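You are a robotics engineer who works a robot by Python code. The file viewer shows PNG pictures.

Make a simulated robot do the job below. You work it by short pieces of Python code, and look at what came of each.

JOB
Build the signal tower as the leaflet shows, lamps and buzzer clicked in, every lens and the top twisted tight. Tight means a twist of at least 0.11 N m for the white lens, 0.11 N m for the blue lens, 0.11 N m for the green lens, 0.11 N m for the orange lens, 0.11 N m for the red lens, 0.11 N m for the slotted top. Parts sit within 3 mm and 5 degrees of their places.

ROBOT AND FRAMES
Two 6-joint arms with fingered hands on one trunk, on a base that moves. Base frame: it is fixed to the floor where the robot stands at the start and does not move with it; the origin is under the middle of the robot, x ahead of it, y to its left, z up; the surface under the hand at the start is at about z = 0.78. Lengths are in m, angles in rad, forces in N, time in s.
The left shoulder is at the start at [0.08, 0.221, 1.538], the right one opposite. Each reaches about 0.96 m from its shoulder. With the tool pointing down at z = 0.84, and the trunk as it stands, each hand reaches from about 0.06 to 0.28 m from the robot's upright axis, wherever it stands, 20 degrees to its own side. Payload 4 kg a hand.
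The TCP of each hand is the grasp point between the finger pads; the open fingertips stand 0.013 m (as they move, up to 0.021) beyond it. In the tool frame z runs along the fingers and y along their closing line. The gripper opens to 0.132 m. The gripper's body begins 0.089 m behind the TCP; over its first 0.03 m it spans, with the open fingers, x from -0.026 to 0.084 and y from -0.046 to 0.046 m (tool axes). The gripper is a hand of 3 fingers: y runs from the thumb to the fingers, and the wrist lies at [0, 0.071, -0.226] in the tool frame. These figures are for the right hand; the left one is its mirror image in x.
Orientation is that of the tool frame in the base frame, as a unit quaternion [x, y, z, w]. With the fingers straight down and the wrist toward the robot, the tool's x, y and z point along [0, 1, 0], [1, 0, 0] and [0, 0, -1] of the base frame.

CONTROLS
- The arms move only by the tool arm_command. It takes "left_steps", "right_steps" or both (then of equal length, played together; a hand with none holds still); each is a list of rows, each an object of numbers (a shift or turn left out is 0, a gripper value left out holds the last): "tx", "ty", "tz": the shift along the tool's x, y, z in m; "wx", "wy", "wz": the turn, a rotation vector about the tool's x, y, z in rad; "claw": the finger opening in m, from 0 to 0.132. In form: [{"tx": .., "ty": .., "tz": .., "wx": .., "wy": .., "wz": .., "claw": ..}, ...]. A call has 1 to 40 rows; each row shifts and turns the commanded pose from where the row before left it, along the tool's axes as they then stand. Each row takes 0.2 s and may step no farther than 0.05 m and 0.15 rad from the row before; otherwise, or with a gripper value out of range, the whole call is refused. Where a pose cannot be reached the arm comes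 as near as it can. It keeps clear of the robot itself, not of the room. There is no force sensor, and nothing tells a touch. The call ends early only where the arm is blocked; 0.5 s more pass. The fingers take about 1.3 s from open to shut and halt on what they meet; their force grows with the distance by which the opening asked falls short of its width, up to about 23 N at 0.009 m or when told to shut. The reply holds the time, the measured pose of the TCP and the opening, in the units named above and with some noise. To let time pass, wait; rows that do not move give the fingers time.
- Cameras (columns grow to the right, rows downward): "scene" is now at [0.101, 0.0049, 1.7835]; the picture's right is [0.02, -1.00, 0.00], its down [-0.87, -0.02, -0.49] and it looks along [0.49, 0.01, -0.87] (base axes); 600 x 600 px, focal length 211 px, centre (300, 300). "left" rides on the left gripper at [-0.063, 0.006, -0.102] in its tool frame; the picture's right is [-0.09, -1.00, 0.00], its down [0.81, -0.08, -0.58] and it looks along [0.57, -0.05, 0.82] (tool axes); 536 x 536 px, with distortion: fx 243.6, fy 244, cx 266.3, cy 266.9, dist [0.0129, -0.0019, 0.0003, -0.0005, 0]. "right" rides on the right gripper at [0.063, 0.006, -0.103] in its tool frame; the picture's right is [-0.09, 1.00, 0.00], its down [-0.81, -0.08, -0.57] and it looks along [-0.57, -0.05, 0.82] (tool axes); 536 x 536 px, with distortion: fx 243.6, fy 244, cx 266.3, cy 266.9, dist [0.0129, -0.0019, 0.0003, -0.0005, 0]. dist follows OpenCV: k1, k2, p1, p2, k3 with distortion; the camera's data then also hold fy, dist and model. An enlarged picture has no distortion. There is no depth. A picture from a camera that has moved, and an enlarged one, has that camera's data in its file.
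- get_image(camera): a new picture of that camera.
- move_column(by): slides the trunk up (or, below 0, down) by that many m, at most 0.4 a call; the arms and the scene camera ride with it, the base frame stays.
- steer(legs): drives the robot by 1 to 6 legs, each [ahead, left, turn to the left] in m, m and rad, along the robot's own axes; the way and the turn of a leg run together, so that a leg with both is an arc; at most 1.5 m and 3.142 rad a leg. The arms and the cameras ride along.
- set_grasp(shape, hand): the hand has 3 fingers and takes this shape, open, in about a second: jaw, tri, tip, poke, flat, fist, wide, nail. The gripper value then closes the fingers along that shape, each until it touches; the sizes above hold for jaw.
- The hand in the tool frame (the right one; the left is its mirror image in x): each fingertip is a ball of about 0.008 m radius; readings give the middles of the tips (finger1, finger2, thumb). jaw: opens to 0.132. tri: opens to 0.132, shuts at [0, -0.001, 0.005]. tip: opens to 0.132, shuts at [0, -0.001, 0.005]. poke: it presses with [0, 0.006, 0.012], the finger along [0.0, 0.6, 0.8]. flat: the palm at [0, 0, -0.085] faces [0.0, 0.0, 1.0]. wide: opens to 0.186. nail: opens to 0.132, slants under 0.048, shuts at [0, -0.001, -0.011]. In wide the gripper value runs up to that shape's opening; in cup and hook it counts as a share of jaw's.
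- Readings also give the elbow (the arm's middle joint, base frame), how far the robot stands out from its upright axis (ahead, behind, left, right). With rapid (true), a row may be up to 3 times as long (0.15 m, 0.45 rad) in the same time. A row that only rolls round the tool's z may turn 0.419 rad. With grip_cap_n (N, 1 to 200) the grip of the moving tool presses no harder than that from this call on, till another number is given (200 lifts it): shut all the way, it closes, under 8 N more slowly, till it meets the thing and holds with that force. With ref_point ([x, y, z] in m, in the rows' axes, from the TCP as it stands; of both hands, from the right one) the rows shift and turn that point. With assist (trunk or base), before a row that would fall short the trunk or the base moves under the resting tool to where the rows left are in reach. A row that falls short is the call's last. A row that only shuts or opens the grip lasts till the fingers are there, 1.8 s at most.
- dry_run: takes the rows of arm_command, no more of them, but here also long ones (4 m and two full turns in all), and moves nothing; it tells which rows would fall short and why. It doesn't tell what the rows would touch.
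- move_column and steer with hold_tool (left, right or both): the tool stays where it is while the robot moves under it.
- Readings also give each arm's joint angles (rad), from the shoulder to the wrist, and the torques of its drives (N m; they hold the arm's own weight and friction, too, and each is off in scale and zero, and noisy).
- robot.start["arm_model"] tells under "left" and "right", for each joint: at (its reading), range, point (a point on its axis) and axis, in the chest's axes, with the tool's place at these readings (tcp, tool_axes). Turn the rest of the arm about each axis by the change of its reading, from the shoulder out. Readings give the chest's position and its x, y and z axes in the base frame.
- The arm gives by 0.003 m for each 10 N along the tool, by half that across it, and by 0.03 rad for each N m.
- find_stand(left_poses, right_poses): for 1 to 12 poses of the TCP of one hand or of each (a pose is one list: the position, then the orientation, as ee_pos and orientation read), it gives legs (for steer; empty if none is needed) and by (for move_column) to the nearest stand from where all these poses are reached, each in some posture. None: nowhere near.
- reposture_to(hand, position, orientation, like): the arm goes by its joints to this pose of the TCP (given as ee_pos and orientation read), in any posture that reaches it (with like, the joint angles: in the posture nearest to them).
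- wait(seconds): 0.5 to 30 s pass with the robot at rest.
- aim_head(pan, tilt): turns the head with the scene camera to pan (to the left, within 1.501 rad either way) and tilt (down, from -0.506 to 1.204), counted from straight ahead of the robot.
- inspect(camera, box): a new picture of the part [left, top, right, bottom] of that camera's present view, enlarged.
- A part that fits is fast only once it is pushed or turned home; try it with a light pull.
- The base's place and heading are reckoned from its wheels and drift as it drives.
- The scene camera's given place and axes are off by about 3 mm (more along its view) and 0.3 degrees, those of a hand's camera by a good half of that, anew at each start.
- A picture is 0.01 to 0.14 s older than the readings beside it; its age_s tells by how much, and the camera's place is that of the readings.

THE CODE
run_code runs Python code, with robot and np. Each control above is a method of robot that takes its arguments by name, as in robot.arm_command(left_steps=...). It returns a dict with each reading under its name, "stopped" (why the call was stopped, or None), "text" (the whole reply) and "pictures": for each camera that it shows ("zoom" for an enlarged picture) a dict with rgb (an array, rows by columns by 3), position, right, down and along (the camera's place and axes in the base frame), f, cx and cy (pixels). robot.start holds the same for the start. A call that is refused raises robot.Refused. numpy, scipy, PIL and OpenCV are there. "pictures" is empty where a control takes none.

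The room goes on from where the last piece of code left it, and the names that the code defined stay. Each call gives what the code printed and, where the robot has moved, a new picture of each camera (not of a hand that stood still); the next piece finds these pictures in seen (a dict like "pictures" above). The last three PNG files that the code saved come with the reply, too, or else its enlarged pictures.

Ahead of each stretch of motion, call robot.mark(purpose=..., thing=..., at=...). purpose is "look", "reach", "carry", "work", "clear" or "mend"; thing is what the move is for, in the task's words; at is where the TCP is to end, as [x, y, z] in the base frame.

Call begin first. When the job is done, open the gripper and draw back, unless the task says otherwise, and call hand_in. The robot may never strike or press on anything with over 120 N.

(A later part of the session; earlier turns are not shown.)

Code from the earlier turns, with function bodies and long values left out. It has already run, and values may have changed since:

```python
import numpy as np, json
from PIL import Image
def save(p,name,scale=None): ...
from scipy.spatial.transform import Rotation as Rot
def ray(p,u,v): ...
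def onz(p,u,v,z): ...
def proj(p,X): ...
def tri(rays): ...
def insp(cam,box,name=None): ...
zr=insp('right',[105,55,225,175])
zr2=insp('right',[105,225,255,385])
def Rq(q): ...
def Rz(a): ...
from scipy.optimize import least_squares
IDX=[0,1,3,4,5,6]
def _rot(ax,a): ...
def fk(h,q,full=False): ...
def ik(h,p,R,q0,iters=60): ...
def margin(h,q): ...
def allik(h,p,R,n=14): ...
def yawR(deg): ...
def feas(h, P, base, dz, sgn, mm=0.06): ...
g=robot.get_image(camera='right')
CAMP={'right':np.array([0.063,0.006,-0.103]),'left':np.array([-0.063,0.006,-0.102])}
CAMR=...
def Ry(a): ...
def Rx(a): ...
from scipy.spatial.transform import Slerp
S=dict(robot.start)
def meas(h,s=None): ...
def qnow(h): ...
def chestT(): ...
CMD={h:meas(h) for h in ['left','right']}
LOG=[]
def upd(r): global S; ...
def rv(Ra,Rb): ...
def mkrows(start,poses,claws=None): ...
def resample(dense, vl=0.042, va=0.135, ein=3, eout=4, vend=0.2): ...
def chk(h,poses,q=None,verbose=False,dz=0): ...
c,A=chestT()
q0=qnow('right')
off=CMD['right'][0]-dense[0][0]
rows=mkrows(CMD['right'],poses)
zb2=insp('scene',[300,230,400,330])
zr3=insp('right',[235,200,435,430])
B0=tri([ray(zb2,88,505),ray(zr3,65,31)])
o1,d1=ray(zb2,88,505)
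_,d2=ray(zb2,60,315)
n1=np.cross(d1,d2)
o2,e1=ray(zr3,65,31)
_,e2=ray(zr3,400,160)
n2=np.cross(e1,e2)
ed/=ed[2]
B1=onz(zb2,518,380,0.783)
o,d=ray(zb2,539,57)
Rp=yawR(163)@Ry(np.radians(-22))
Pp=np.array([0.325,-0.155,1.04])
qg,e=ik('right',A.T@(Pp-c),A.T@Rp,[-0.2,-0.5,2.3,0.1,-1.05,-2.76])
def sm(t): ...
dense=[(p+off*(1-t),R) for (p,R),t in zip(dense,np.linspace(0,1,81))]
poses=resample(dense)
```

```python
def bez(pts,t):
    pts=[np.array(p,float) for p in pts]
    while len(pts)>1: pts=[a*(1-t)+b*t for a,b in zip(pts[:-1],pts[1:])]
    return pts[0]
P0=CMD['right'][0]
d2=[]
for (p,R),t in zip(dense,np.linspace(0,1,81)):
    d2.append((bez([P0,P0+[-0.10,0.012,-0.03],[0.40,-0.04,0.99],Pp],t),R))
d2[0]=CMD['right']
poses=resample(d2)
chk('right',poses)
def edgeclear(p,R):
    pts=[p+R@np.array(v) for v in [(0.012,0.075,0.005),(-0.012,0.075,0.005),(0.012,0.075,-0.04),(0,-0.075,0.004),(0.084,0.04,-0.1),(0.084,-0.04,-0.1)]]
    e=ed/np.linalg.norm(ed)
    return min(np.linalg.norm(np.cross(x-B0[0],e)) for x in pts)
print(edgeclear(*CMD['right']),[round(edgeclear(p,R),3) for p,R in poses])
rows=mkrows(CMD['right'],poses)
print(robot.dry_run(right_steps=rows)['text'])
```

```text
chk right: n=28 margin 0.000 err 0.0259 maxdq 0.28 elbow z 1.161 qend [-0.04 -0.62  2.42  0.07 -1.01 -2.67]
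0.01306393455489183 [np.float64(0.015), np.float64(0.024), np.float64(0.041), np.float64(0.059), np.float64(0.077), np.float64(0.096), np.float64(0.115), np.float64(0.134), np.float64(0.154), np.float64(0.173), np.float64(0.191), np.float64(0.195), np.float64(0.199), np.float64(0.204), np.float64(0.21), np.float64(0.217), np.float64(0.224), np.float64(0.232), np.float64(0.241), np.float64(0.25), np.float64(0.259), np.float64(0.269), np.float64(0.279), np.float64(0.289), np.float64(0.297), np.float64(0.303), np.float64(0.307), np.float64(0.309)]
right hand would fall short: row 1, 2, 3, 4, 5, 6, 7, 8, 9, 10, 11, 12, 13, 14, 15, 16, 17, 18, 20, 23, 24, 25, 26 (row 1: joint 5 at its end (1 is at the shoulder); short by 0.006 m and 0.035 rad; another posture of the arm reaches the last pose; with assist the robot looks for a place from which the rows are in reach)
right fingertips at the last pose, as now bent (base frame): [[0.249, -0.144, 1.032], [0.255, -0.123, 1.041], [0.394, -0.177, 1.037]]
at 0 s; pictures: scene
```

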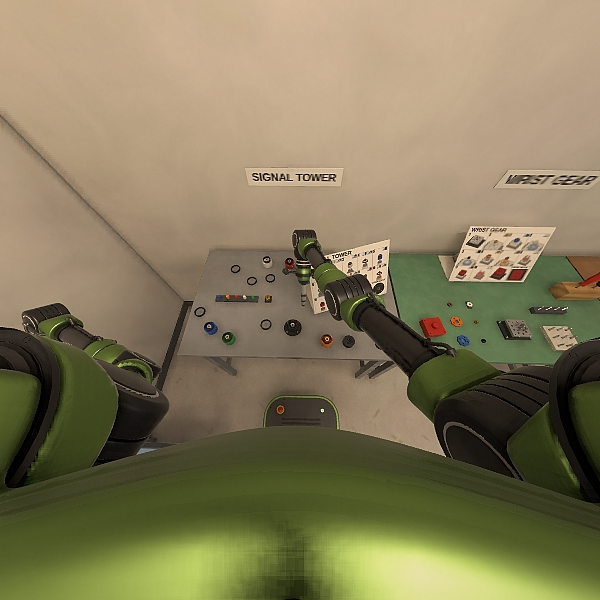

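```python
q0c,_=ik('right',A.T@(CMD['right'][0]-off-c),A.T@CMD['right'][1],q0)
q1=q0+np.array([-0.03,-0.42,0.58,0.0,0.07,-0.15])
dense=[]
ts=np.linspace(0,1,101)
for t in ts:
    q=bez([q0,q1,q0+(qg-q0)*np.array([0.4,0.7,0.8,0.6,0.55,0.55]),qg],t)
    p,R=fk('right',q); dense.append((c+A@p+off*(1-t),A@R))
dense[0]=CMD['right']
poses=resample(dense)
chk('right',poses)
for p,R in poses: print(p,round(edgeclear(p,R),3))
rows=mkrows(CMD['right'],poses)
print(robot.dry_run(right_steps=rows)['text'])
```

```text
chk right: n=28 margin 0.043 err 0.0001 maxdq 0.16 elbow z 1.161 qend [-0.04 -0.62  2.42  0.07 -1.02 -2.67]
[0.6061 0.0022 0.9758] 0.019
[0.6018 0.0062 0.9608] 0.028
[0.597  0.0105 0.9472] 0.039
[0.5922 0.0136 0.9396] 0.048
[0.5868 0.0156 0.9363] 0.056
[0.5801 0.0168 0.9362] 0.065
[0.5722 0.017  0.9386] 0.074
[0.5629 0.0162 0.9429] 0.087
[0.5522 0.0146 0.9486] 0.101
[0.5402 0.0119 0.9553] 0.119
[0.527  0.0084 0.9626] 0.13
[0.5127 0.0039 0.9702] 0.137
[ 0.4976 -0.0016  0.9776] 0.144
[ 0.4819 -0.0079  0.9849] 0.153
[ 0.4658 -0.0152  0.9916] 0.163
[ 0.4497 -0.0234  0.9978] 0.174
[ 0.4337 -0.0326  1.0035] 0.185
[ 0.4182 -0.0426  1.0085] 0.197
[ 0.4032 -0.0536  1.013 ] 0.21
[ 0.3891 -0.0655  1.017 ] 0.224
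[ 0.3758 -0.0784  1.0207] 0.237
[ 0.3636 -0.0921  1.0243] 0.251
[ 0.3524 -0.1067  1.0279] 0.265
[ 0.3423 -0.1221  1.0316] 0.28
[ 0.3349 -0.1349  1.0348] 0.292
[ 0.3298 -0.1448  1.0373] 0.301
[ 0.3266 -0.1516  1.0391] 0.306
[ 0.325 -0.155  1.04 ] 0.309
every row is in reach
right fingertips at the last pose, as now bent (base frame): [[0.249, -0.144, 1.031], [0.255, -0.123, 1.04], [0.394, -0.177, 1.037]]
at 0 s; pictures: scene
```

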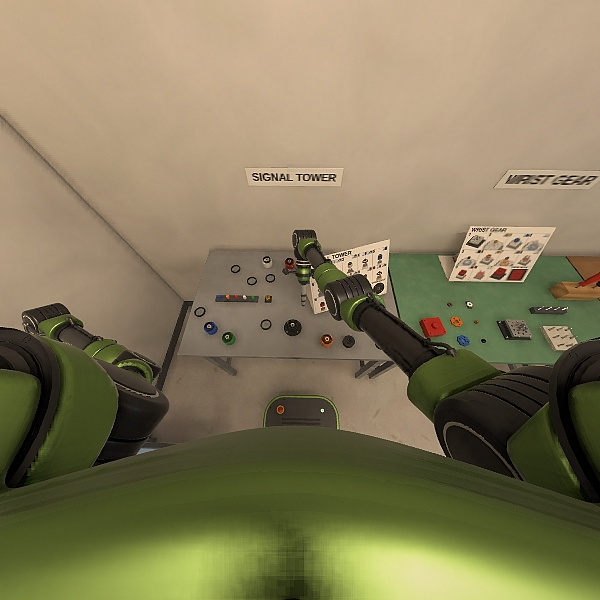

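```python
def play(left=None,right=None,lclaw=None,rclaw=None,**kw):
    a={}
    n=max(len(left or []),len(right or []))
    for h,ps,cl in [('left',left,lclaw),('right',right,rclaw)]:
        if ps:
            ps=list(ps)+[ps[-1]]*(n-len(ps))
            if cl is not None: cl=list(cl)+[None]*(n-len(cl))
            a[h+'_steps']=mkrows(CMD[h],ps,cl)
    r=upd(robot.arm_command(**a,**kw))
    for h,ps in [('left',left),('right',right)]:
        if ps:
            CMD[h]=ps[-1]; p,R=meas(h)
            print(h,'at',p,'err mm',np.round(1000*(p-CMD[h][0]),1),'rot err',np.round(R@rv(CMD[h][1],R),4),'w',S[h+'_width'],'t',S['clock'])
    return r
robot.mark(purpose='look',thing='leaflet',at=Pp.tolist())
r=play(right=poses)
print(r['text'])
z=insp('scene',[303,232,395,320],'a.png')
z=insp('scene',[305,245,355,318],'b.png')
z=insp('scene',[345,238,395,305],'c.png')
```

```text
right at [ 0.3233 -0.1554  1.0413] err mm [-1.7 -0.4  1.3] rot err [-0.0028 -0.001  -0.    ] w 0.1319 t 6.8
clock: 6.8
left_ee_pos: [0.2702, 0.7356, 1.004]
left_orientation: [0.707, 0.708, -0.002, 0.0]
left_width: 0.1318
left_shape: jaw
left_fingertips: [[-0.0118, 0.0736, 0.0053], [0.0122, 0.0739, 0.0053], [-0.0007, -0.0749, 0.0044]]
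left_joint angles: [1.101, 0.559, 0.0, 1.096, -0.661, -1.934, -1.255]
left_joint torques: [0.14, 14.99, 1.68, 8.14, -0.37, 0.16, -0.04]
left_elbow: [0.1848, 0.4265, 1.2418]
right_ee_pos: [0.3233, -0.1554, 1.0413]
right_orientation: [-0.584, 0.789, 0.112, 0.153]
right_width: 0.1319
right_shape: jaw
right_fingertips: [[0.012, 0.0744, 0.0051], [-0.0116, 0.0746, 0.0052], [-0.0002, -0.0756, 0.004]]
right_joint angles: [-0.023, -0.639, 0.0, 2.428, 0.082, -1.011, -2.697]
right_joint torques: [0.64, -2.65, -0.06, 7.55, 0.28, 0.55, -0.17]
right_elbow: [-0.1136, -0.2261, 1.2139]
right joints allow a turn about the tool's z of: [1.396, -0.175]
trunk travel left (down, up): [-0.79, 0.05]
robot x, y, heading: [-0.0002, 0.0002, 0.0]
stands out: [0.409, 0.29, 0.785, 0.292]
chest position: [0.001, 0.0022, 1.5363]
chest axes: [[1.0, 0.0, -0.0008], [0.0, 1.0, -0.0014], [0.0008, 0.0014, 1.0]]
head pan, tilt: [0.019, 1.054]
at 7 s; pictures: scene, right, a.png, b.png, c.png
```

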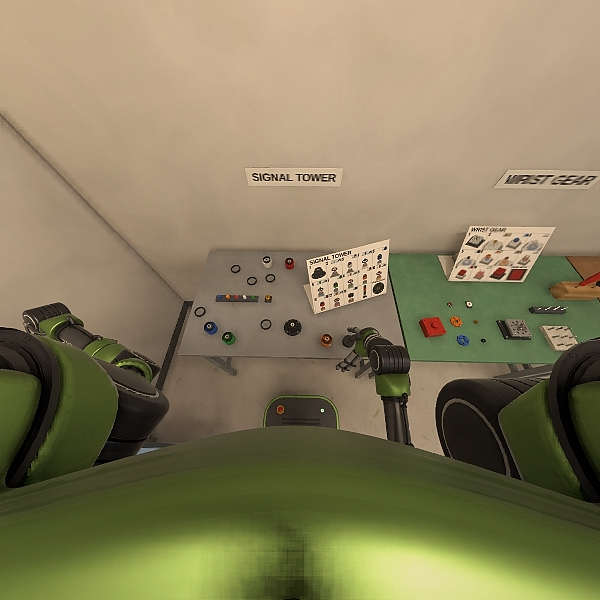

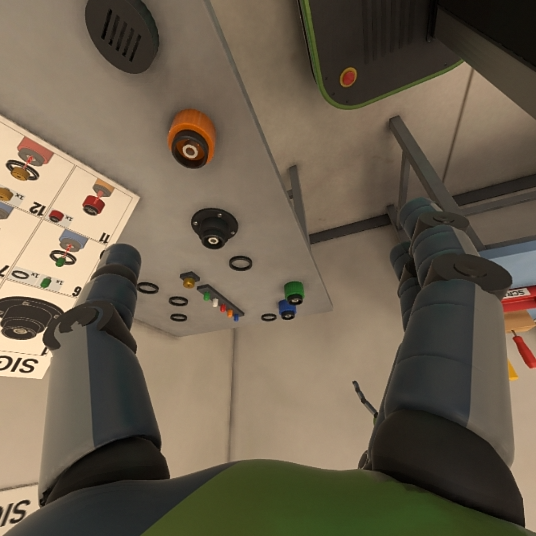

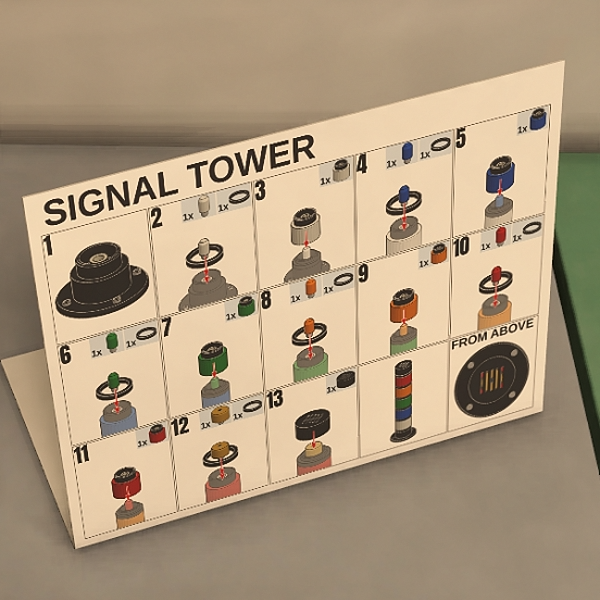

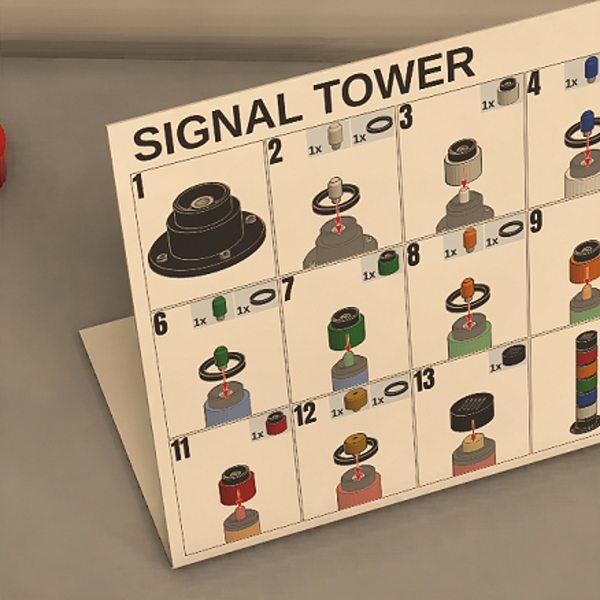

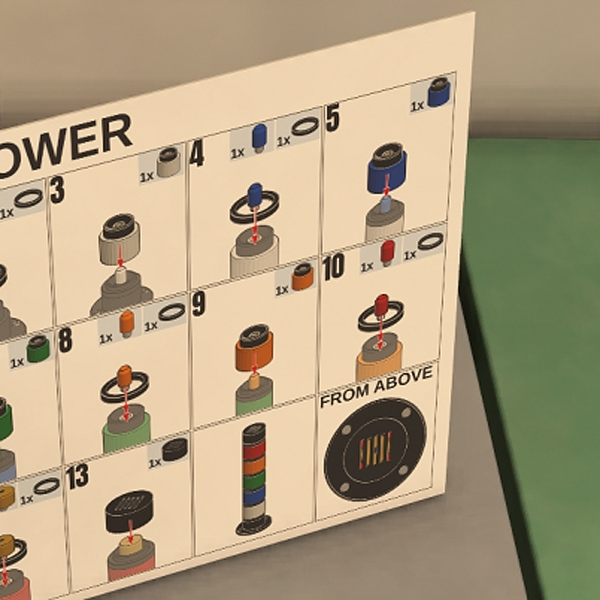

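```python
z=insp('right',[0,125,145,295]); Image.fromarray(z['rgb']).rotate(200,Image.BICUBIC).resize((900,900),Image.LANCZOS).save('a.png')
zr4=insp('right',[160,245,250,335]); save(zr4,'b.png',1.5)
zr5=insp('right',[225,245,315,335]); save(zr5,'c.png',1.5)
zr6=insp('right',[170,185,260,275])
zr7=insp('right',[145,95,235,185])
zr8=insp('right',[70,0,170,100])
```

```text
at 7 s; pictures: a.png, b.png, c.png
```

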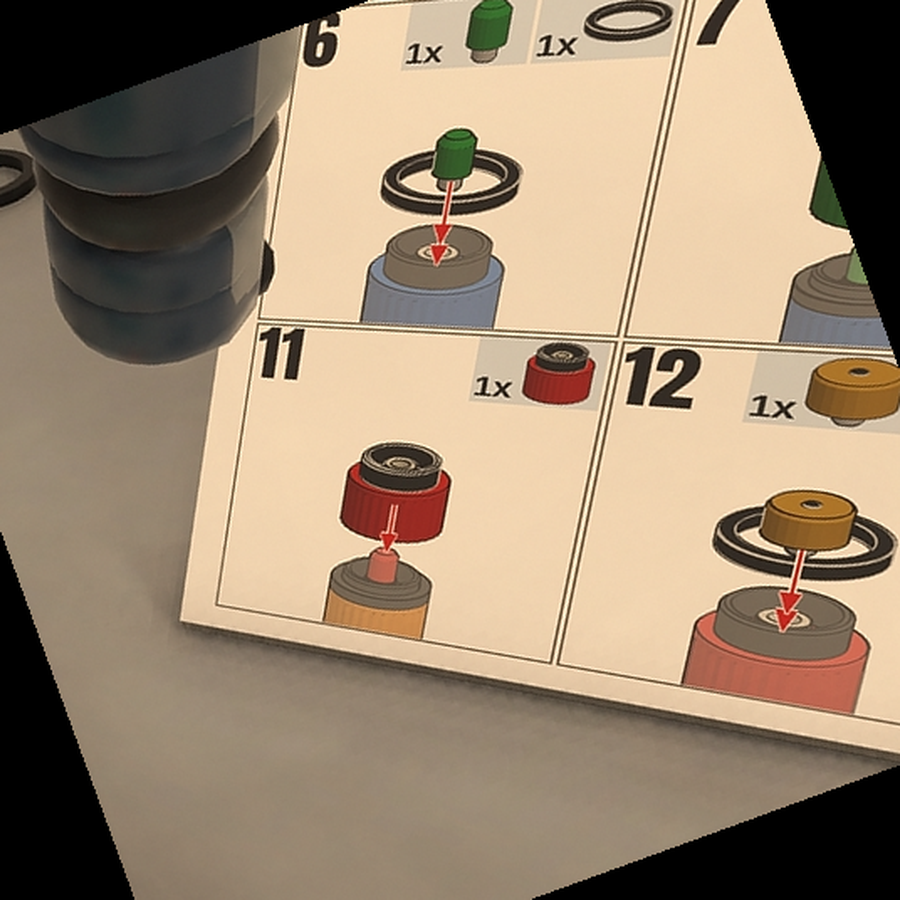

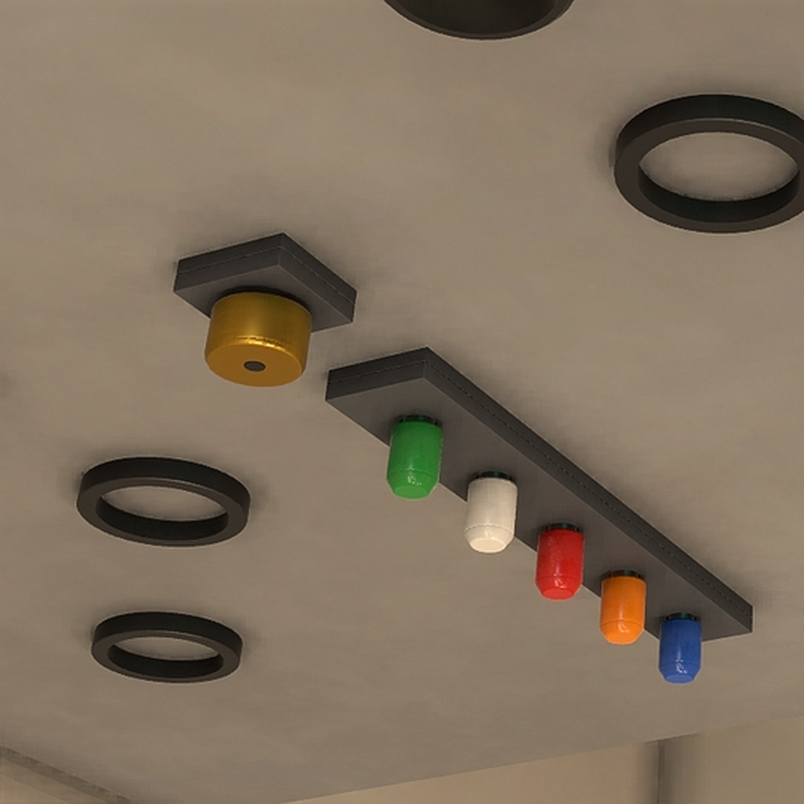

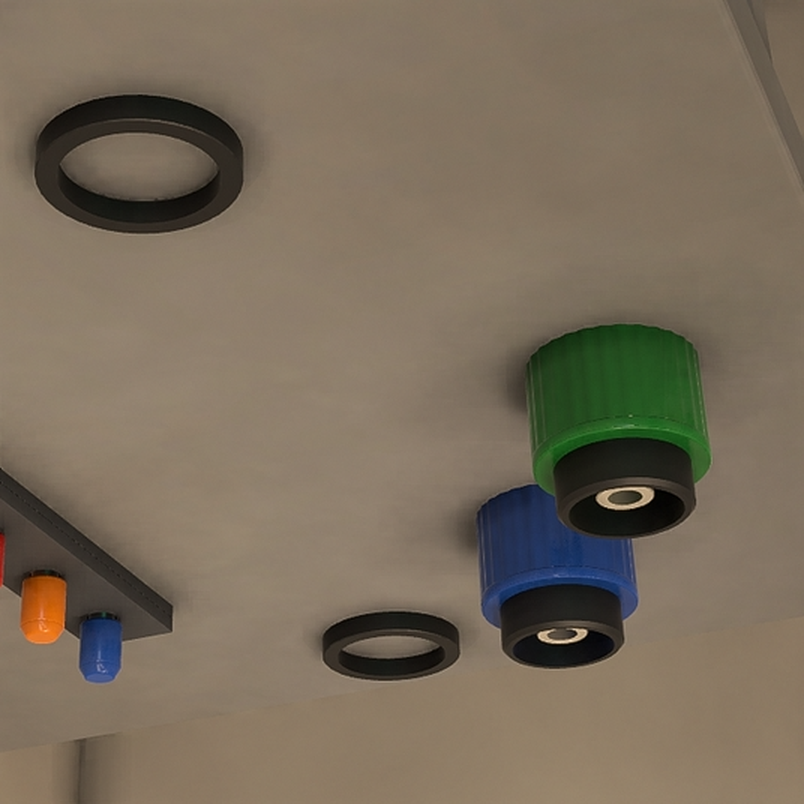

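```python
save(zr6,'a.png',1.5);save(zr7,'b.png',1.5);save(zr8,'c.png',1.5)
```

```text
at 7 s; pictures: a.png, b.png, c.png
```

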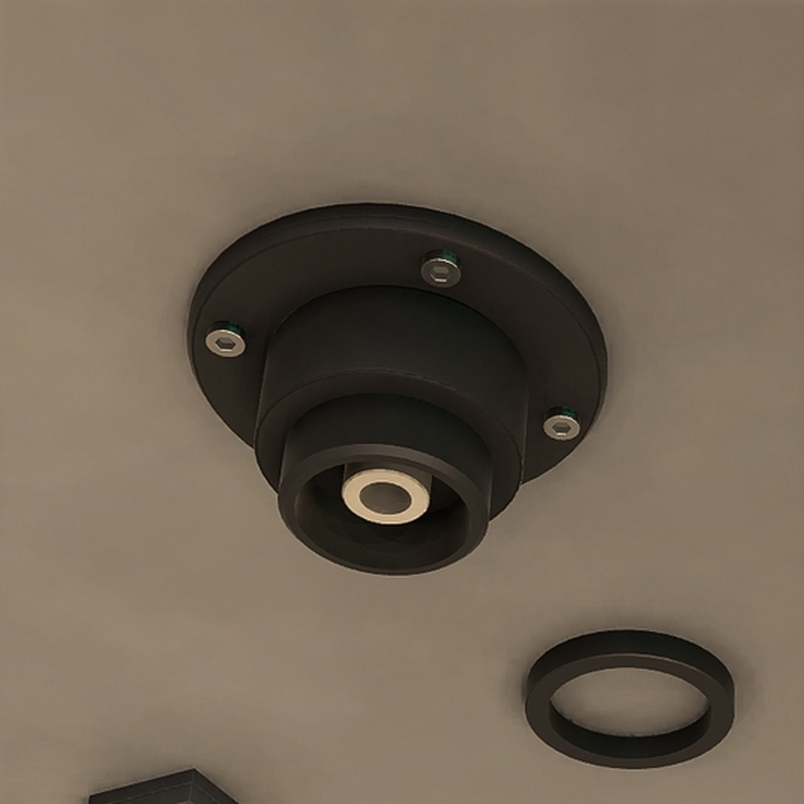

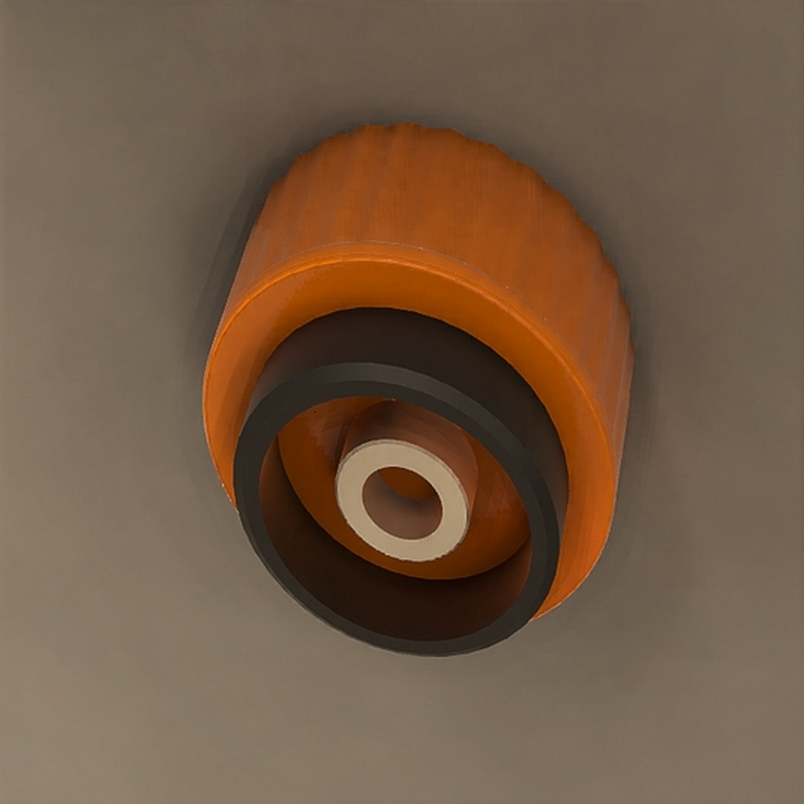

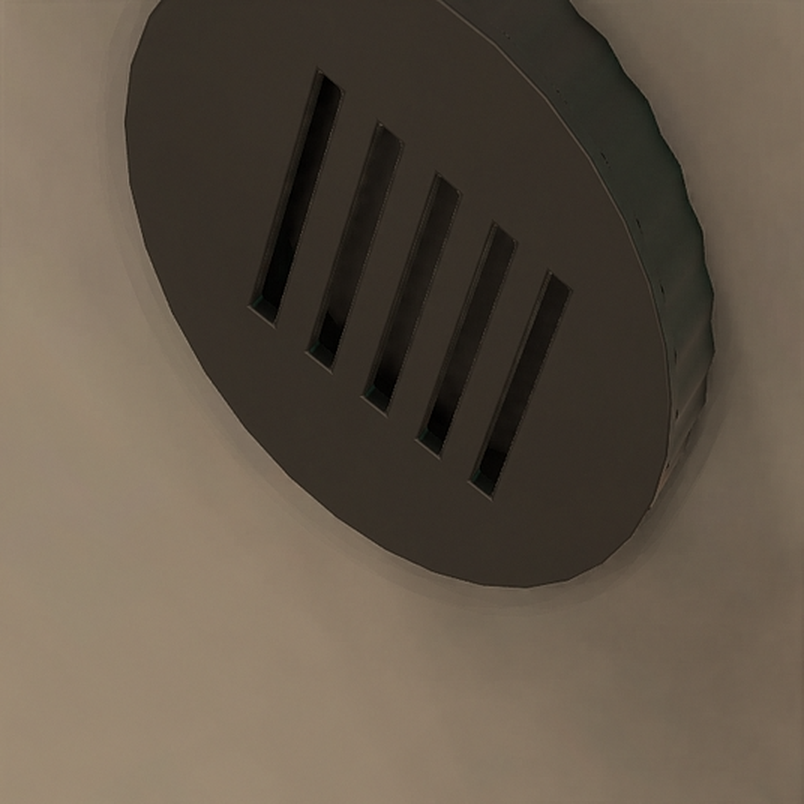

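```python
k=1/1.5
for n,a,b in [('sock',(386,497),(205,303)),('s1',(561,427),(103,168)),('s3',(440,273),(189,423)),('s4',(225,343),(392,402))]:
    print(n,tri([ray(zr6,a[0]*k,a[1]*k),ray(zr,*b)]))
print('orange',tri([ray(zr7,402*k,500*k),ray(zr2,143,159)]))
print('top',tri([ray(zr8,411*k,292*k),ray(zr2,240,307)]))
zl=insp('scene',[212,272,277,322]); zc=insp('scene',[190,245,310,365])
for n,a,b in [('buz',(254,366),(513,300)),('lg',(411,491),(375,294)),('lw',(488,545),(298,292)),('lr',(558,592),(220,291)),('lo',(620,637),(143,289)),('lb',(679,677),(65,288)),('rE',(163,509),(538,123)),('rD',(166,654),(367,148))]:
    print(n,tri([ray(zr4,a[0]*k,a[1]*k),ray(zl,*b)]))
for n,a,b in [('green',(625,497),(186,459)),('blue',(562,635),(94,406)),('rA',(139,176),(380,397)),('rB',(390,653),(48,333))]:
    print(n,tri([ray(zr5,a[0]*k,a[1]*k),ray(zc,*b)]))
from PIL import ImageDraw
def circ(c,r,n=72,R=None):
    a=np.linspace(0,2*np.pi,n+1); v=r*np.stack([np.cos(a),np.sin(a),0*a],1)
    if R is not None: v=v@R.T
    return np.array(c)+v
def overlay(p,curves,name,scale=1.5,pts=None,gain=1.0):
    a=np.asarray(p['rgb']).astype(float)
    if gain!=1: a=255*(a/255)**(1/gain)
    im=Image.fromarray(a.astype(np.uint8)); im=im.resize((int(im.width*scale),int(im.height*scale)),Image.LANCZOS); d=ImageDraw.Draw(im)
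    cols=['cyan','yellow','lime','magenta','red','white','orange']
    for i,cv in enumerate(curves):
        uv=proj(p,cv)*scale
        for x,y in uv: d.ellipse([x-0.8,y-0.8,x+0.8,y+0.8],fill=cols[i%7])
    if pts is not None:
        for i,(x,y) in enumerate(proj(p,np.array(pts))*scale): d.line([x-6,y,x+6,y],fill=cols[i%7]); d.line([x,y-6,x,y+6],fill=cols[i%7])
    im.save(name)
```

```text
sock (array([0.5031, 0.0509, 0.8189]), [0.00013983648249846575, 0.00013983648249860867])
s1 (array([0.4772, 0.0769, 0.7882]), [0.00020574738891235538, 0.00020574738891246123])
s3 (array([0.477 , 0.0246, 0.7885]), [2.6078791418360683e-05, 2.607879141844376e-05])
s4 (array([0.5289, 0.0245, 0.7881]), [7.261332230499329e-05, 7.261332230503679e-05])
orange (array([ 0.4316, -0.1151,  0.8249]), [0.00023294033486120227, 0.00023294033486123594])
top (array([ 0.4307, -0.2225,  0.8043]), [0.00040302324641980467, 0.000403023246419739])
buz (array([0.6639, 0.1878, 0.8099]), [0.001169388585084721, 0.0011693885850846664])
lg (array([0.6635, 0.2668, 0.8148]), [0.0010166549994598106, 0.001016654999459748])
lw (array([0.6637, 0.3114, 0.815 ]), [0.0010898553782755862, 0.0010898553782757202])
lr (array([0.6642, 0.3568, 0.814 ]), [0.0009310260957560895, 0.0009310260957561939])
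lo (array([0.6648, 0.4015, 0.8142]), [0.0007278827585034338, 0.0007278827585034274])
lb (array([0.6649, 0.4469, 0.8137]), [0.0006236305199822787, 0.0006236305199821483])
rE (array([0.7217, 0.1861, 0.8569]), [0.031995363668131827, 0.03199536366813185])
rD (array([0.7476, 0.2732, 0.8488]), [0.004340185396107718, 0.0043401853961076015])
green (array([0.4332, 0.3547, 0.8268]), [0.0003802639121841735, 0.0003802639121842834])
blue (array([0.4853, 0.4546, 0.8265]), [0.0003624993368161759, 0.00036249933681608377])
rA (array([0.5153, 0.1839, 0.789 ]), [0.0005543706336092966, 0.0005543706336091911])
rB (array([0.5828, 0.5417, 0.7856]), [6.775963563074891e-05, 6.775963563078927e-05])
at 7 s; pictures: 037_zoom.png, 038_zoom.png
```

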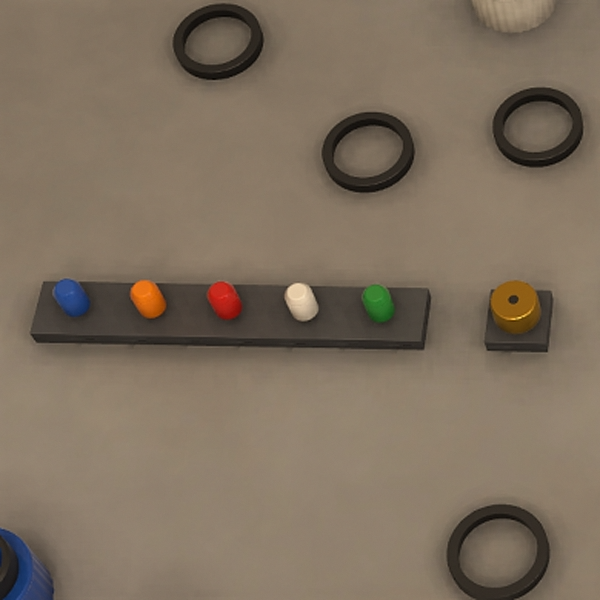

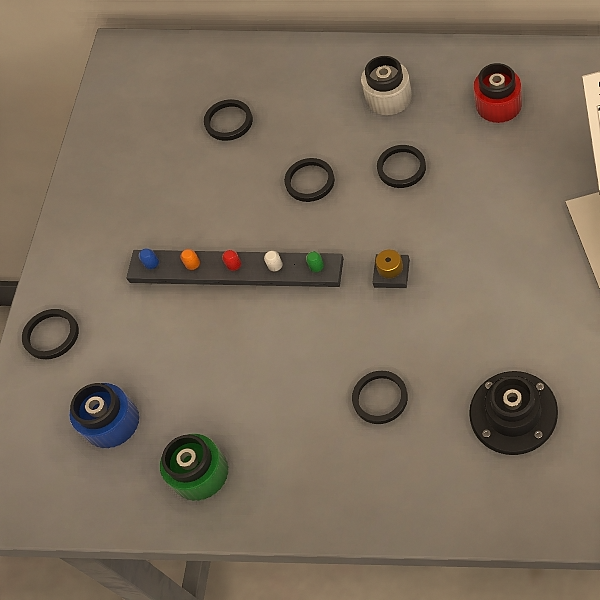

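```python
def fitcirc(obs,x0,free):
    # obs: list of (pic,[(u,v),..]); x0=[x,y,z,r]
    x0=np.array(x0,float)
    def res(v):
        x=x0.copy(); x[free]=v; out=[]
        for p,uv in obs:
            for u,w in uv:
                X=onz(p,u,w,x[2]); out.append(np.hypot(X[0]-x[0],X[1]-x[1])-x[3])
        return np.array(out)*1000
    s=least_squares(res,x0[free],x_scale=1e-3); x=x0.copy(); x[free]=s.x
    return x,np.round(np.sqrt(np.mean(s.fun**2)),3)
def sc(l,k=1/1.5): return [(u*k,v*k) for u,v in l]
B=[0.5031,0.0508]
print('neck top outer',fitcirc([(zr6,sc([(278,500),(489,515),(388,575),(384,443)]))],B+[0.824,0.02],[2,3]))
print('shoulder',fitcirc([(zr6,sc([(254,445),(523,462),(388,373)]))],B+[0.81,0.028],[2,3]))
print('body bottom',fitcirc([(zr6,sc([(268,345),(528,375),(388,286)]))],B+[0.786,0.028],[2,3]))
print('sock outer',fitcirc([(zr6,sc([(342,495),(431,498),(386,468),(386,525)]))],B+[0.819,0.008],[2,3]))
print('sock inner',fitcirc([(zr6,sc([(360,497),(412,498),(386,482),(386,514)]))],B+[0.819,0.008],[2,3]))
O=[0.4316,-0.1151]
print('o neck top',fitcirc([(zr7,sc([(234,470),(561,545),(440,657),(365,363),(300,603)]))],O+[0.83,0.02],[2,3]))
print('o neck bottom',fitcirc([(zr7,sc([(380,307),(570,480),(280,350),(500,365)]))],O+[0.815,0.02],[2,3]))
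print('o shoulder',fitcirc([(zr7,sc([(203,380),(619,470),(360,245),(575,588)]))],O+[0.815,0.028],[2,3]))
print('o bottom',fitcirc([(zr7,sc([(400,124),(633,350),(290,168),(560,200)]))],O+[0.78,0.028],[2,3]))
print('o sock out',fitcirc([(zr7,sc([(335,490),(469,510),(395,439),(410,562)]))],O+[0.825,0.008],[2,3]))
print('o sock in',fitcirc([(zr7,sc([(362,496),(442,508),(398,466),(408,540)]))],O+[0.825,0.008],[2,3]))
print('ring top out',fitcirc([(zr5,sc([(35,175),(243,177),(139,233),(139,120)]))],[0.515,0.184,0.787,0.026],[0,1,3]))
print('ring top in',fitcirc([(zr5,sc([(59,175),(219,177),(139,223),(139,133)]))],[0.515,0.184,0.787,0.026],[0,1,3]))
print('top',fitcirc([(zr8,sc([(125,120),(520,588),(672,420),(240,420),(560,110)]))],[0.4307,-0.2225,0.8043,0.028],[0,1,3]))
overlay(zr6,[circ(B+[0.78],0.0445),circ(B+[0.81],0.027),circ(B+[0.824],0.021),circ([0.5155,0.1845,0.78],0.0265),circ([0.5155,0.1845,0.787],0.0265)],'a.png',gain=1.6)
```

```text
neck top outer (array([0.5031, 0.0508, 0.8228, 0.0217]), np.float64(0.183))
shoulder (array([0.5031, 0.0508, 0.8096, 0.0279]), np.float64(0.003))
body bottom (array([0.5031, 0.0508, 0.7858, 0.0281]), np.float64(0.124))
sock outer (array([0.5031, 0.0508, 0.8189, 0.0093]), np.float64(0.144))
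sock inner (array([0.5031, 0.0508, 0.8192, 0.0053]), np.float64(0.038))
o neck top (array([ 0.4316, -0.1151,  0.8291,  0.0215]), np.float64(0.439))
o neck bottom (array([ 0.4316, -0.1151,  0.8172,  0.0218]), np.float64(0.573))
o shoulder (array([ 0.4316, -0.1151,  0.8136,  0.0284]), np.float64(0.427))
o bottom (array([ 0.4316, -0.1151,  0.781 ,  0.028 ]), np.float64(0.325))
o sock out (array([ 0.4316, -0.1151,  0.8253,  0.009 ]), np.float64(0.288))
o sock in (array([ 0.4316, -0.1151,  0.8257,  0.0054]), np.float64(0.295))
ring top out (array([0.5165, 0.1876, 0.787 , 0.0276]), np.float64(0.21))
ring top in (array([0.5167, 0.1879, 0.787 , 0.0216]), np.float64(0.208))
top (array([ 0.4312, -0.2224,  0.8043,  0.0281]), np.float64(0.02))
at 7 s; pictures: a.png
```

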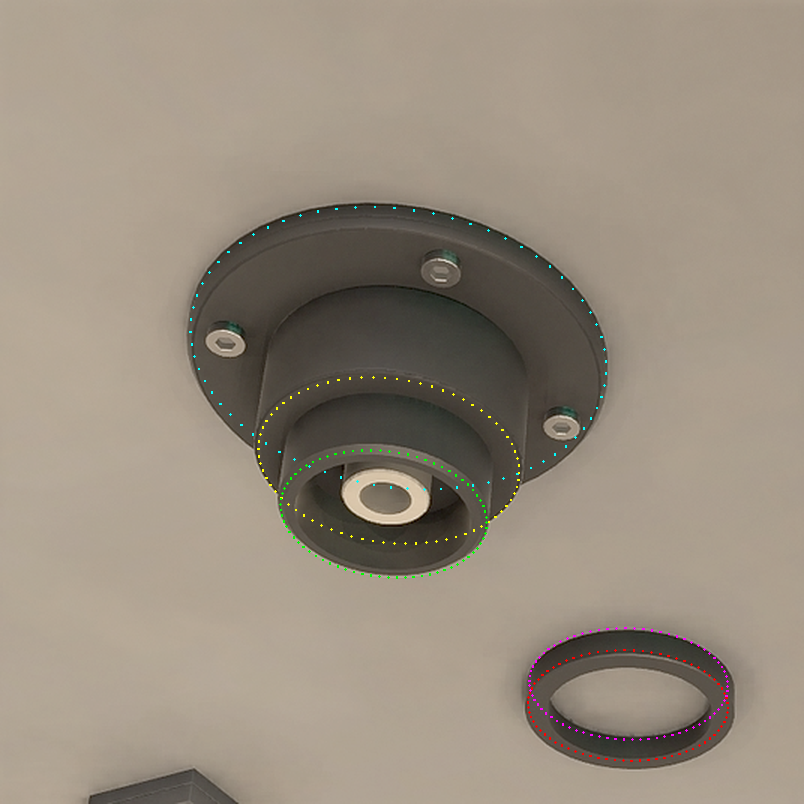

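```python
W0=dict(base=(0.5031,0.0508,0.819),white=onz(zc,384,71.5,0.825),red=onz(zc,497,78.5,0.825),rC=onz(zc,228,119,0.784),rD=onz(zc,309.5,179,0.784),rE=onz(zc,401,166,0.784),
 lw=onz(zl,298,292,0.8145),lb=onz(zl,65,288,0.8145),lg=onz(zl,375,294,0.8145),lo=onz(zl,143,289,0.8145),lr=onz(zl,220,291,0.8145),buz=onz(zl,513,300,0.8095),rA=onz(zc,380,397,0.784),rB=onz(zc,50,334,0.784),blue=onz(zc,94,405,0.825),green=onz(zc,186,458,0.825),b2=onz(zc,512,397.5,0.819))
for k_,v in W0.items(): print(k_,np.array(v))
robot.mark(purpose='reach',thing='white lamp',at=[0.664,0.311,0.82])
r=upd(robot.steer(legs=[[0.18,0,0]])); print(r['robot x, y, heading'])
r=upd(robot.move_column(by=-0.15)); print(r['text'])
CMD={h:meas(h) for h in ['left','right']}
```

```text
base [0.5031 0.0508 0.819 ]
white [0.9122 0.2136 0.825 ]
red [0.9044 0.0806 0.825 ]
rC [0.8703 0.4009 0.784 ]
rD [0.786  0.2926 0.784 ]
rE [0.8064 0.1891 0.784 ]
lw [0.6652 0.3113 0.8145]
lb [0.6651 0.4464 0.8145]
lg [0.6648 0.2666 0.8145]
lo [0.6653 0.4012 0.8145]
lr [0.6649 0.3564 0.8145]
buz [0.6654 0.1874 0.8095]
rA [0.5179 0.1847 0.784 ]
rB [0.5824 0.5401 0.784 ]
blue [0.4865 0.4556 0.825 ]
green [0.4344 0.3555 0.825 ]
b2 [0.5054 0.0482 0.819 ]
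[0.1822, 0.0021, -0.002]
clock: 11.8
left_ee_pos: [0.4513, 0.7328, 0.8539]
left_orientation: [0.707, 0.707, -0.002, 0.0]
left_width: 0.1318
left_shape: jaw
left_fingertips: [[-0.0118, 0.0736, 0.0053], [0.0122, 0.0739, 0.0053], [-0.0007, -0.0749, 0.0044]]
left_joint angles: [1.101, 0.557, 0.0, 1.094, -0.66, -1.93, -1.253]
left_joint torques: [0.89, 15.37, 1.83, 7.49, -0.37, 0.19, 0.03]
left_elbow: [0.368, 0.4284, 1.0898]
right_ee_pos: [0.5028, -0.1566, 0.8929]
right_orientation: [-0.584, 0.789, 0.112, 0.153]
right_width: 0.1319
right_shape: jaw
right_fingertips: [[0.012, 0.0744, 0.0051], [-0.0116, 0.0746, 0.0052], [-0.0002, -0.0756, 0.004]]
right_joint angles: [-0.026, -0.639, 0.0, 2.424, 0.08, -1.007, -2.695]
right_joint torques: [-0.1, -2.78, -0.05, 7.0, 0.13, 0.67, -0.14]
right_elbow: [0.0664, -0.2255, 1.0682]
trunk travel left (down, up): [-0.64, 0.2]
robot x, y, heading: [0.1822, 0.0021, -0.002]
stands out: [0.408, 0.29, 0.784, 0.292]
chest position: [0.1825, 0.0016, 1.3893]
chest axes: [[1.0, -0.0013, -0.0008], [0.0013, 1.0, -0.0013], [0.0008, 0.0013, 1.0]]
head pan, tilt: [0.019, 1.054]
at 12 s; pictures: scene, right, left
```

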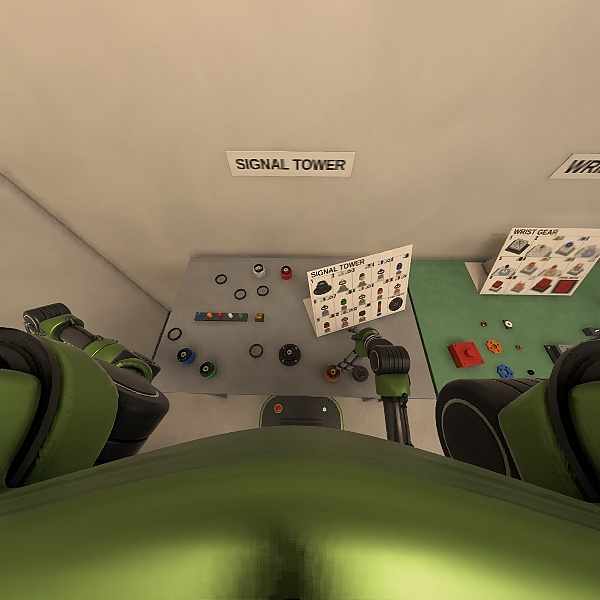

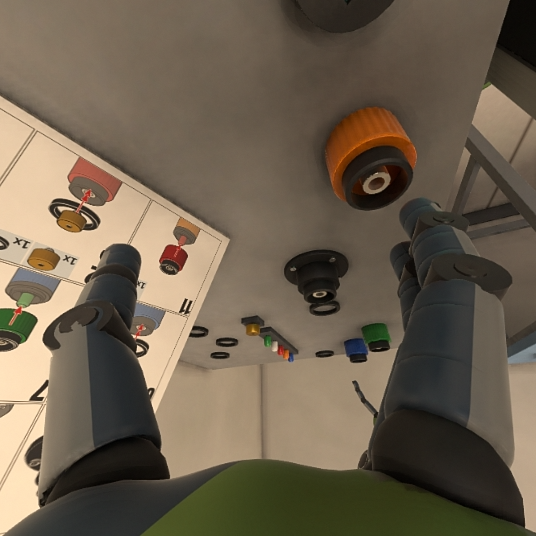

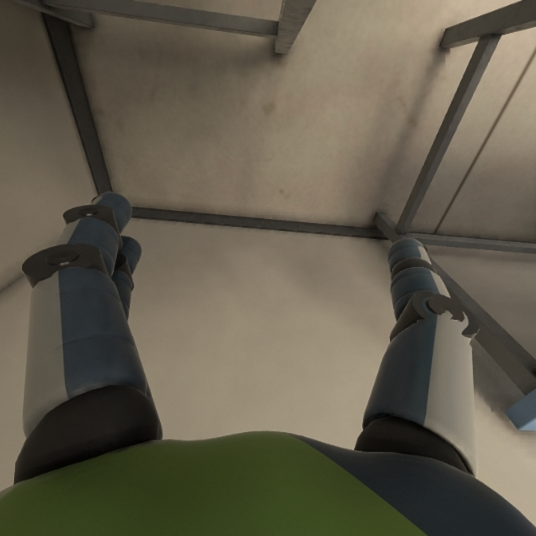

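```python
zs1=insp('scene',[190,255,290,355],'a.png')
zs2=insp('scene',[240,300,345,405],'b.png')
zs3=insp('scene',[155,300,255,400])
zr9=insp('right',[270,235,360,325]); save(zr9,'c.png',1.5)
zr10=insp('right',[315,100,435,220])
zr11=insp('right',[225,290,315,380])
```

```text
at 12 s; pictures: a.png, b.png, c.png
```

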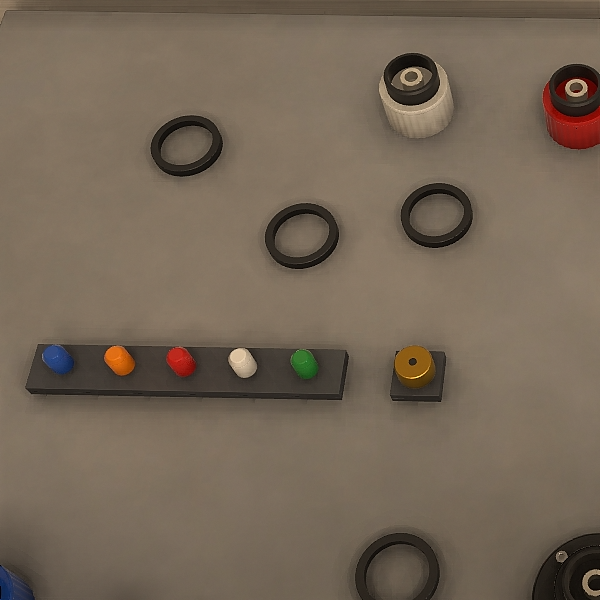

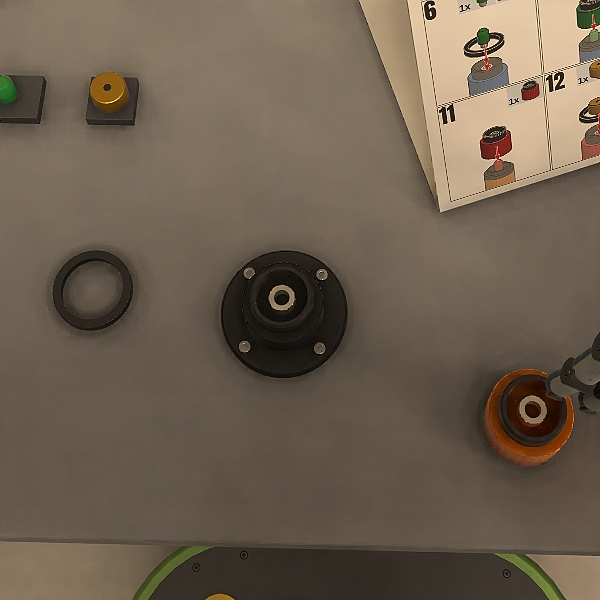

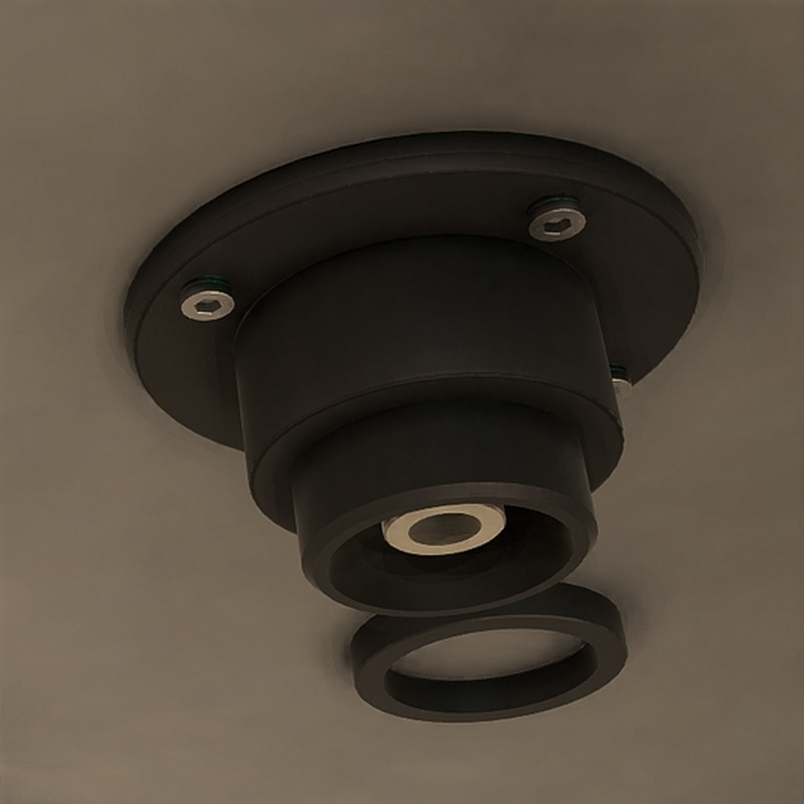

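```python
save(zs3,'a.png'); save(zr10,'b.png'); save(zr11,'c.png',1.5)
```

```text
at 12 s; pictures: a.png, b.png, c.png
```

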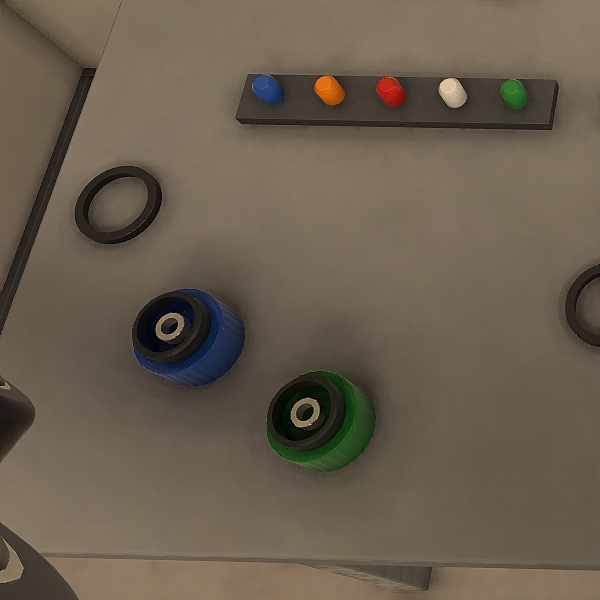

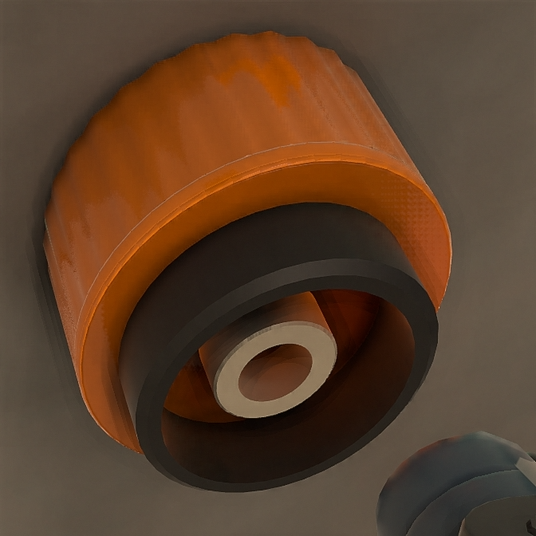

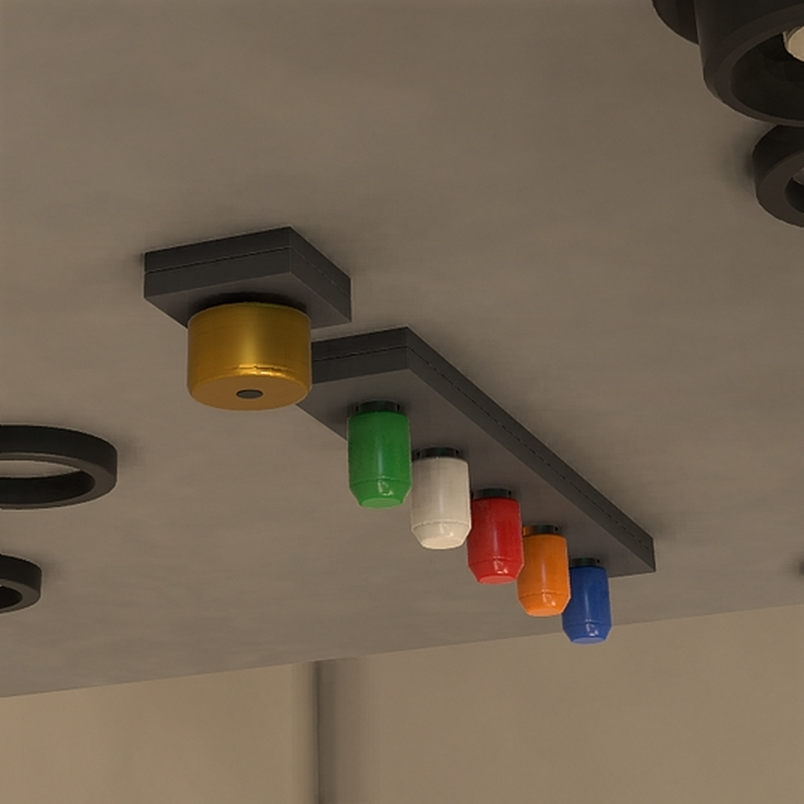

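```python
print('sock',tri([ray(zr9,444*k,529*k),ray(zs2,281.5,297.5)]),onz(zr9,444*k,529*k,0.819))
print('s3',tri([ray(zr9,557*k,223*k),ray(zs2,319.5,348.5)]),onz(zr9,557*k,223*k,0.7883))
print('s4',tri([ray(zr9,208*k,305*k),ray(zs2,321.5,274)]),onz(zr9,208*k,305*k,0.7883))
print('orange',tri([ray(zr10,275,371),ray(zs2,532.5,410)]),onz(zr10,275,371,0.825))
for n,a,b in [('buz',(248,394),(412.5,361.5)),('lg',(381,502),(301.5,355.5)),('lw',(441,543),(238.5,354.5)),('lr',(495,578),(176,353.5)),('lo',(544,611),(113.5,352.5)),('lb',(587,639),(51.5,351.5))]:
    print(n,tri([ray(zr11,a[0]*k,a[1]*k),ray(zs1,*b)]))
W=dict(base=onz(zs2,281.5,297.5,0.819),white=onz(zs1,411,76,0.825),red=onz(zs1,576.5,87,0.825),rC=onz(zs1,186.5,145.5,0.7837),rD=onz(zs1,302,235.5,0.7837),rE=onz(zs1,436.5,215,0.7837),
 rA=onz(zs2,92.5,290.5,0.7837),rB=onz(zs3,118.5,204.5,0.7837),blue=onz(zs3,170,326,0.825),green=onz(zs3,305,412.5,0.825),orange=onz(zs2,532.5,410,0.825))
for k_,v in W.items(): print(k_,v,(v-np.array(W0[k_]))*1000 if k_ in W0 else '')
# lamp profile from the side view
def prof(p,axis,pts):
    out=[]
    for u,v in pts:
        o,d=ray(p,u,v); dh=d[:2]; t=((np.array(axis)-o[:2])@dh)/(dh@dh); X=o+t*d
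        out.append((round(float(np.hypot(*(X[:2]-axis))),4),round(float(X[2]),4)))
    return out
print(prof(zr11,[0.6635,0.2668],sc([(347,420),(411,420),(349,483),(411,483),(362,502),(400,502),(353,405),(405,405)])))
print(prof(zr11,[0.664,0.188],sc([(189,320),(311,320),(187,385),(312,385)])))
```

```text
sock (array([0.5068, 0.0477, 0.8206]), [0.0004669556753617761, 0.0004669556753618617]) [0.5077 0.0512 0.819 ]
s3 (array([0.4804, 0.0216, 0.7899]), [0.0006570814960524603, 0.0006570814960525729]) [0.4812 0.0244 0.7883]
s4 (array([0.5324, 0.0215, 0.79  ]), [9.32056082774136e-05, 9.32056082775055e-05]) [0.5331 0.0242 0.7883]
orange (array([ 0.435 , -0.1176,  0.8279]), [0.0010043765643698325, 0.0010043765643698275]) [ 0.4352 -0.1144  0.825 ]
buz (array([0.6675, 0.1872, 0.8093]), [0.00010900124988222179, 0.0001090012498825778])
lg (array([0.6679, 0.2665, 0.814 ]), [0.00038157913772484975, 0.0003815791377248128])
lw (array([0.6685, 0.312 , 0.8136]), [1.0781539470864643e-05, 1.078153947085127e-05])
lr (array([0.6689, 0.3573, 0.813 ]), [0.00017304534466523527, 0.00017304534466511956])
lo (array([0.669 , 0.4024, 0.813 ]), [0.0003229283160635683, 0.00032292831606362904])
lb (array([0.6693, 0.4475, 0.8125]), [0.0004755402087790582, 0.0004755402087788614])
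base [0.5067 0.0478 0.819 ] [ 3.6086 -3.0301  0.    ]
white [0.9137 0.2142 0.825 ] [1.4981 0.6001 0.    ]
red [0.9052 0.0803 0.825 ] [ 0.773 -0.326  0.   ]
rC [0.8709 0.4005 0.7837] [ 0.6241 -0.3972 -0.3   ]
rD [0.7869 0.2923 0.7837] [ 0.8727 -0.2529 -0.3   ]
rE [0.8079 0.1887 0.7837] [ 1.4672 -0.4255 -0.3   ]
rA [0.5191 0.185  0.7837] [ 1.1251  0.2248 -0.3   ]
rB [0.5843 0.5396 0.7837] [ 1.9403 -0.5188 -0.3   ]
blue [0.4884 0.4549 0.825 ] [ 1.8926 -0.6643  0.    ]
green [0.4364 0.3554 0.825 ] [ 2.0115 -0.0767  0.    ]
orange [ 0.4346 -0.1184  0.825 ] 
[(0.0118, 0.7935), (0.0044, 0.794), (0.0117, 0.8093), (0.0037, 0.8099), (0.0086, 0.8141), (0.0008, 0.8144), (0.0102, 0.7897), (0.0031, 0.7901)]
[(0.0168, 0.7926), (0.0107, 0.793), (0.0171, 0.8075), (0.0106, 0.8079)]
at 12 s; pictures: none, as the robot has not moved
```

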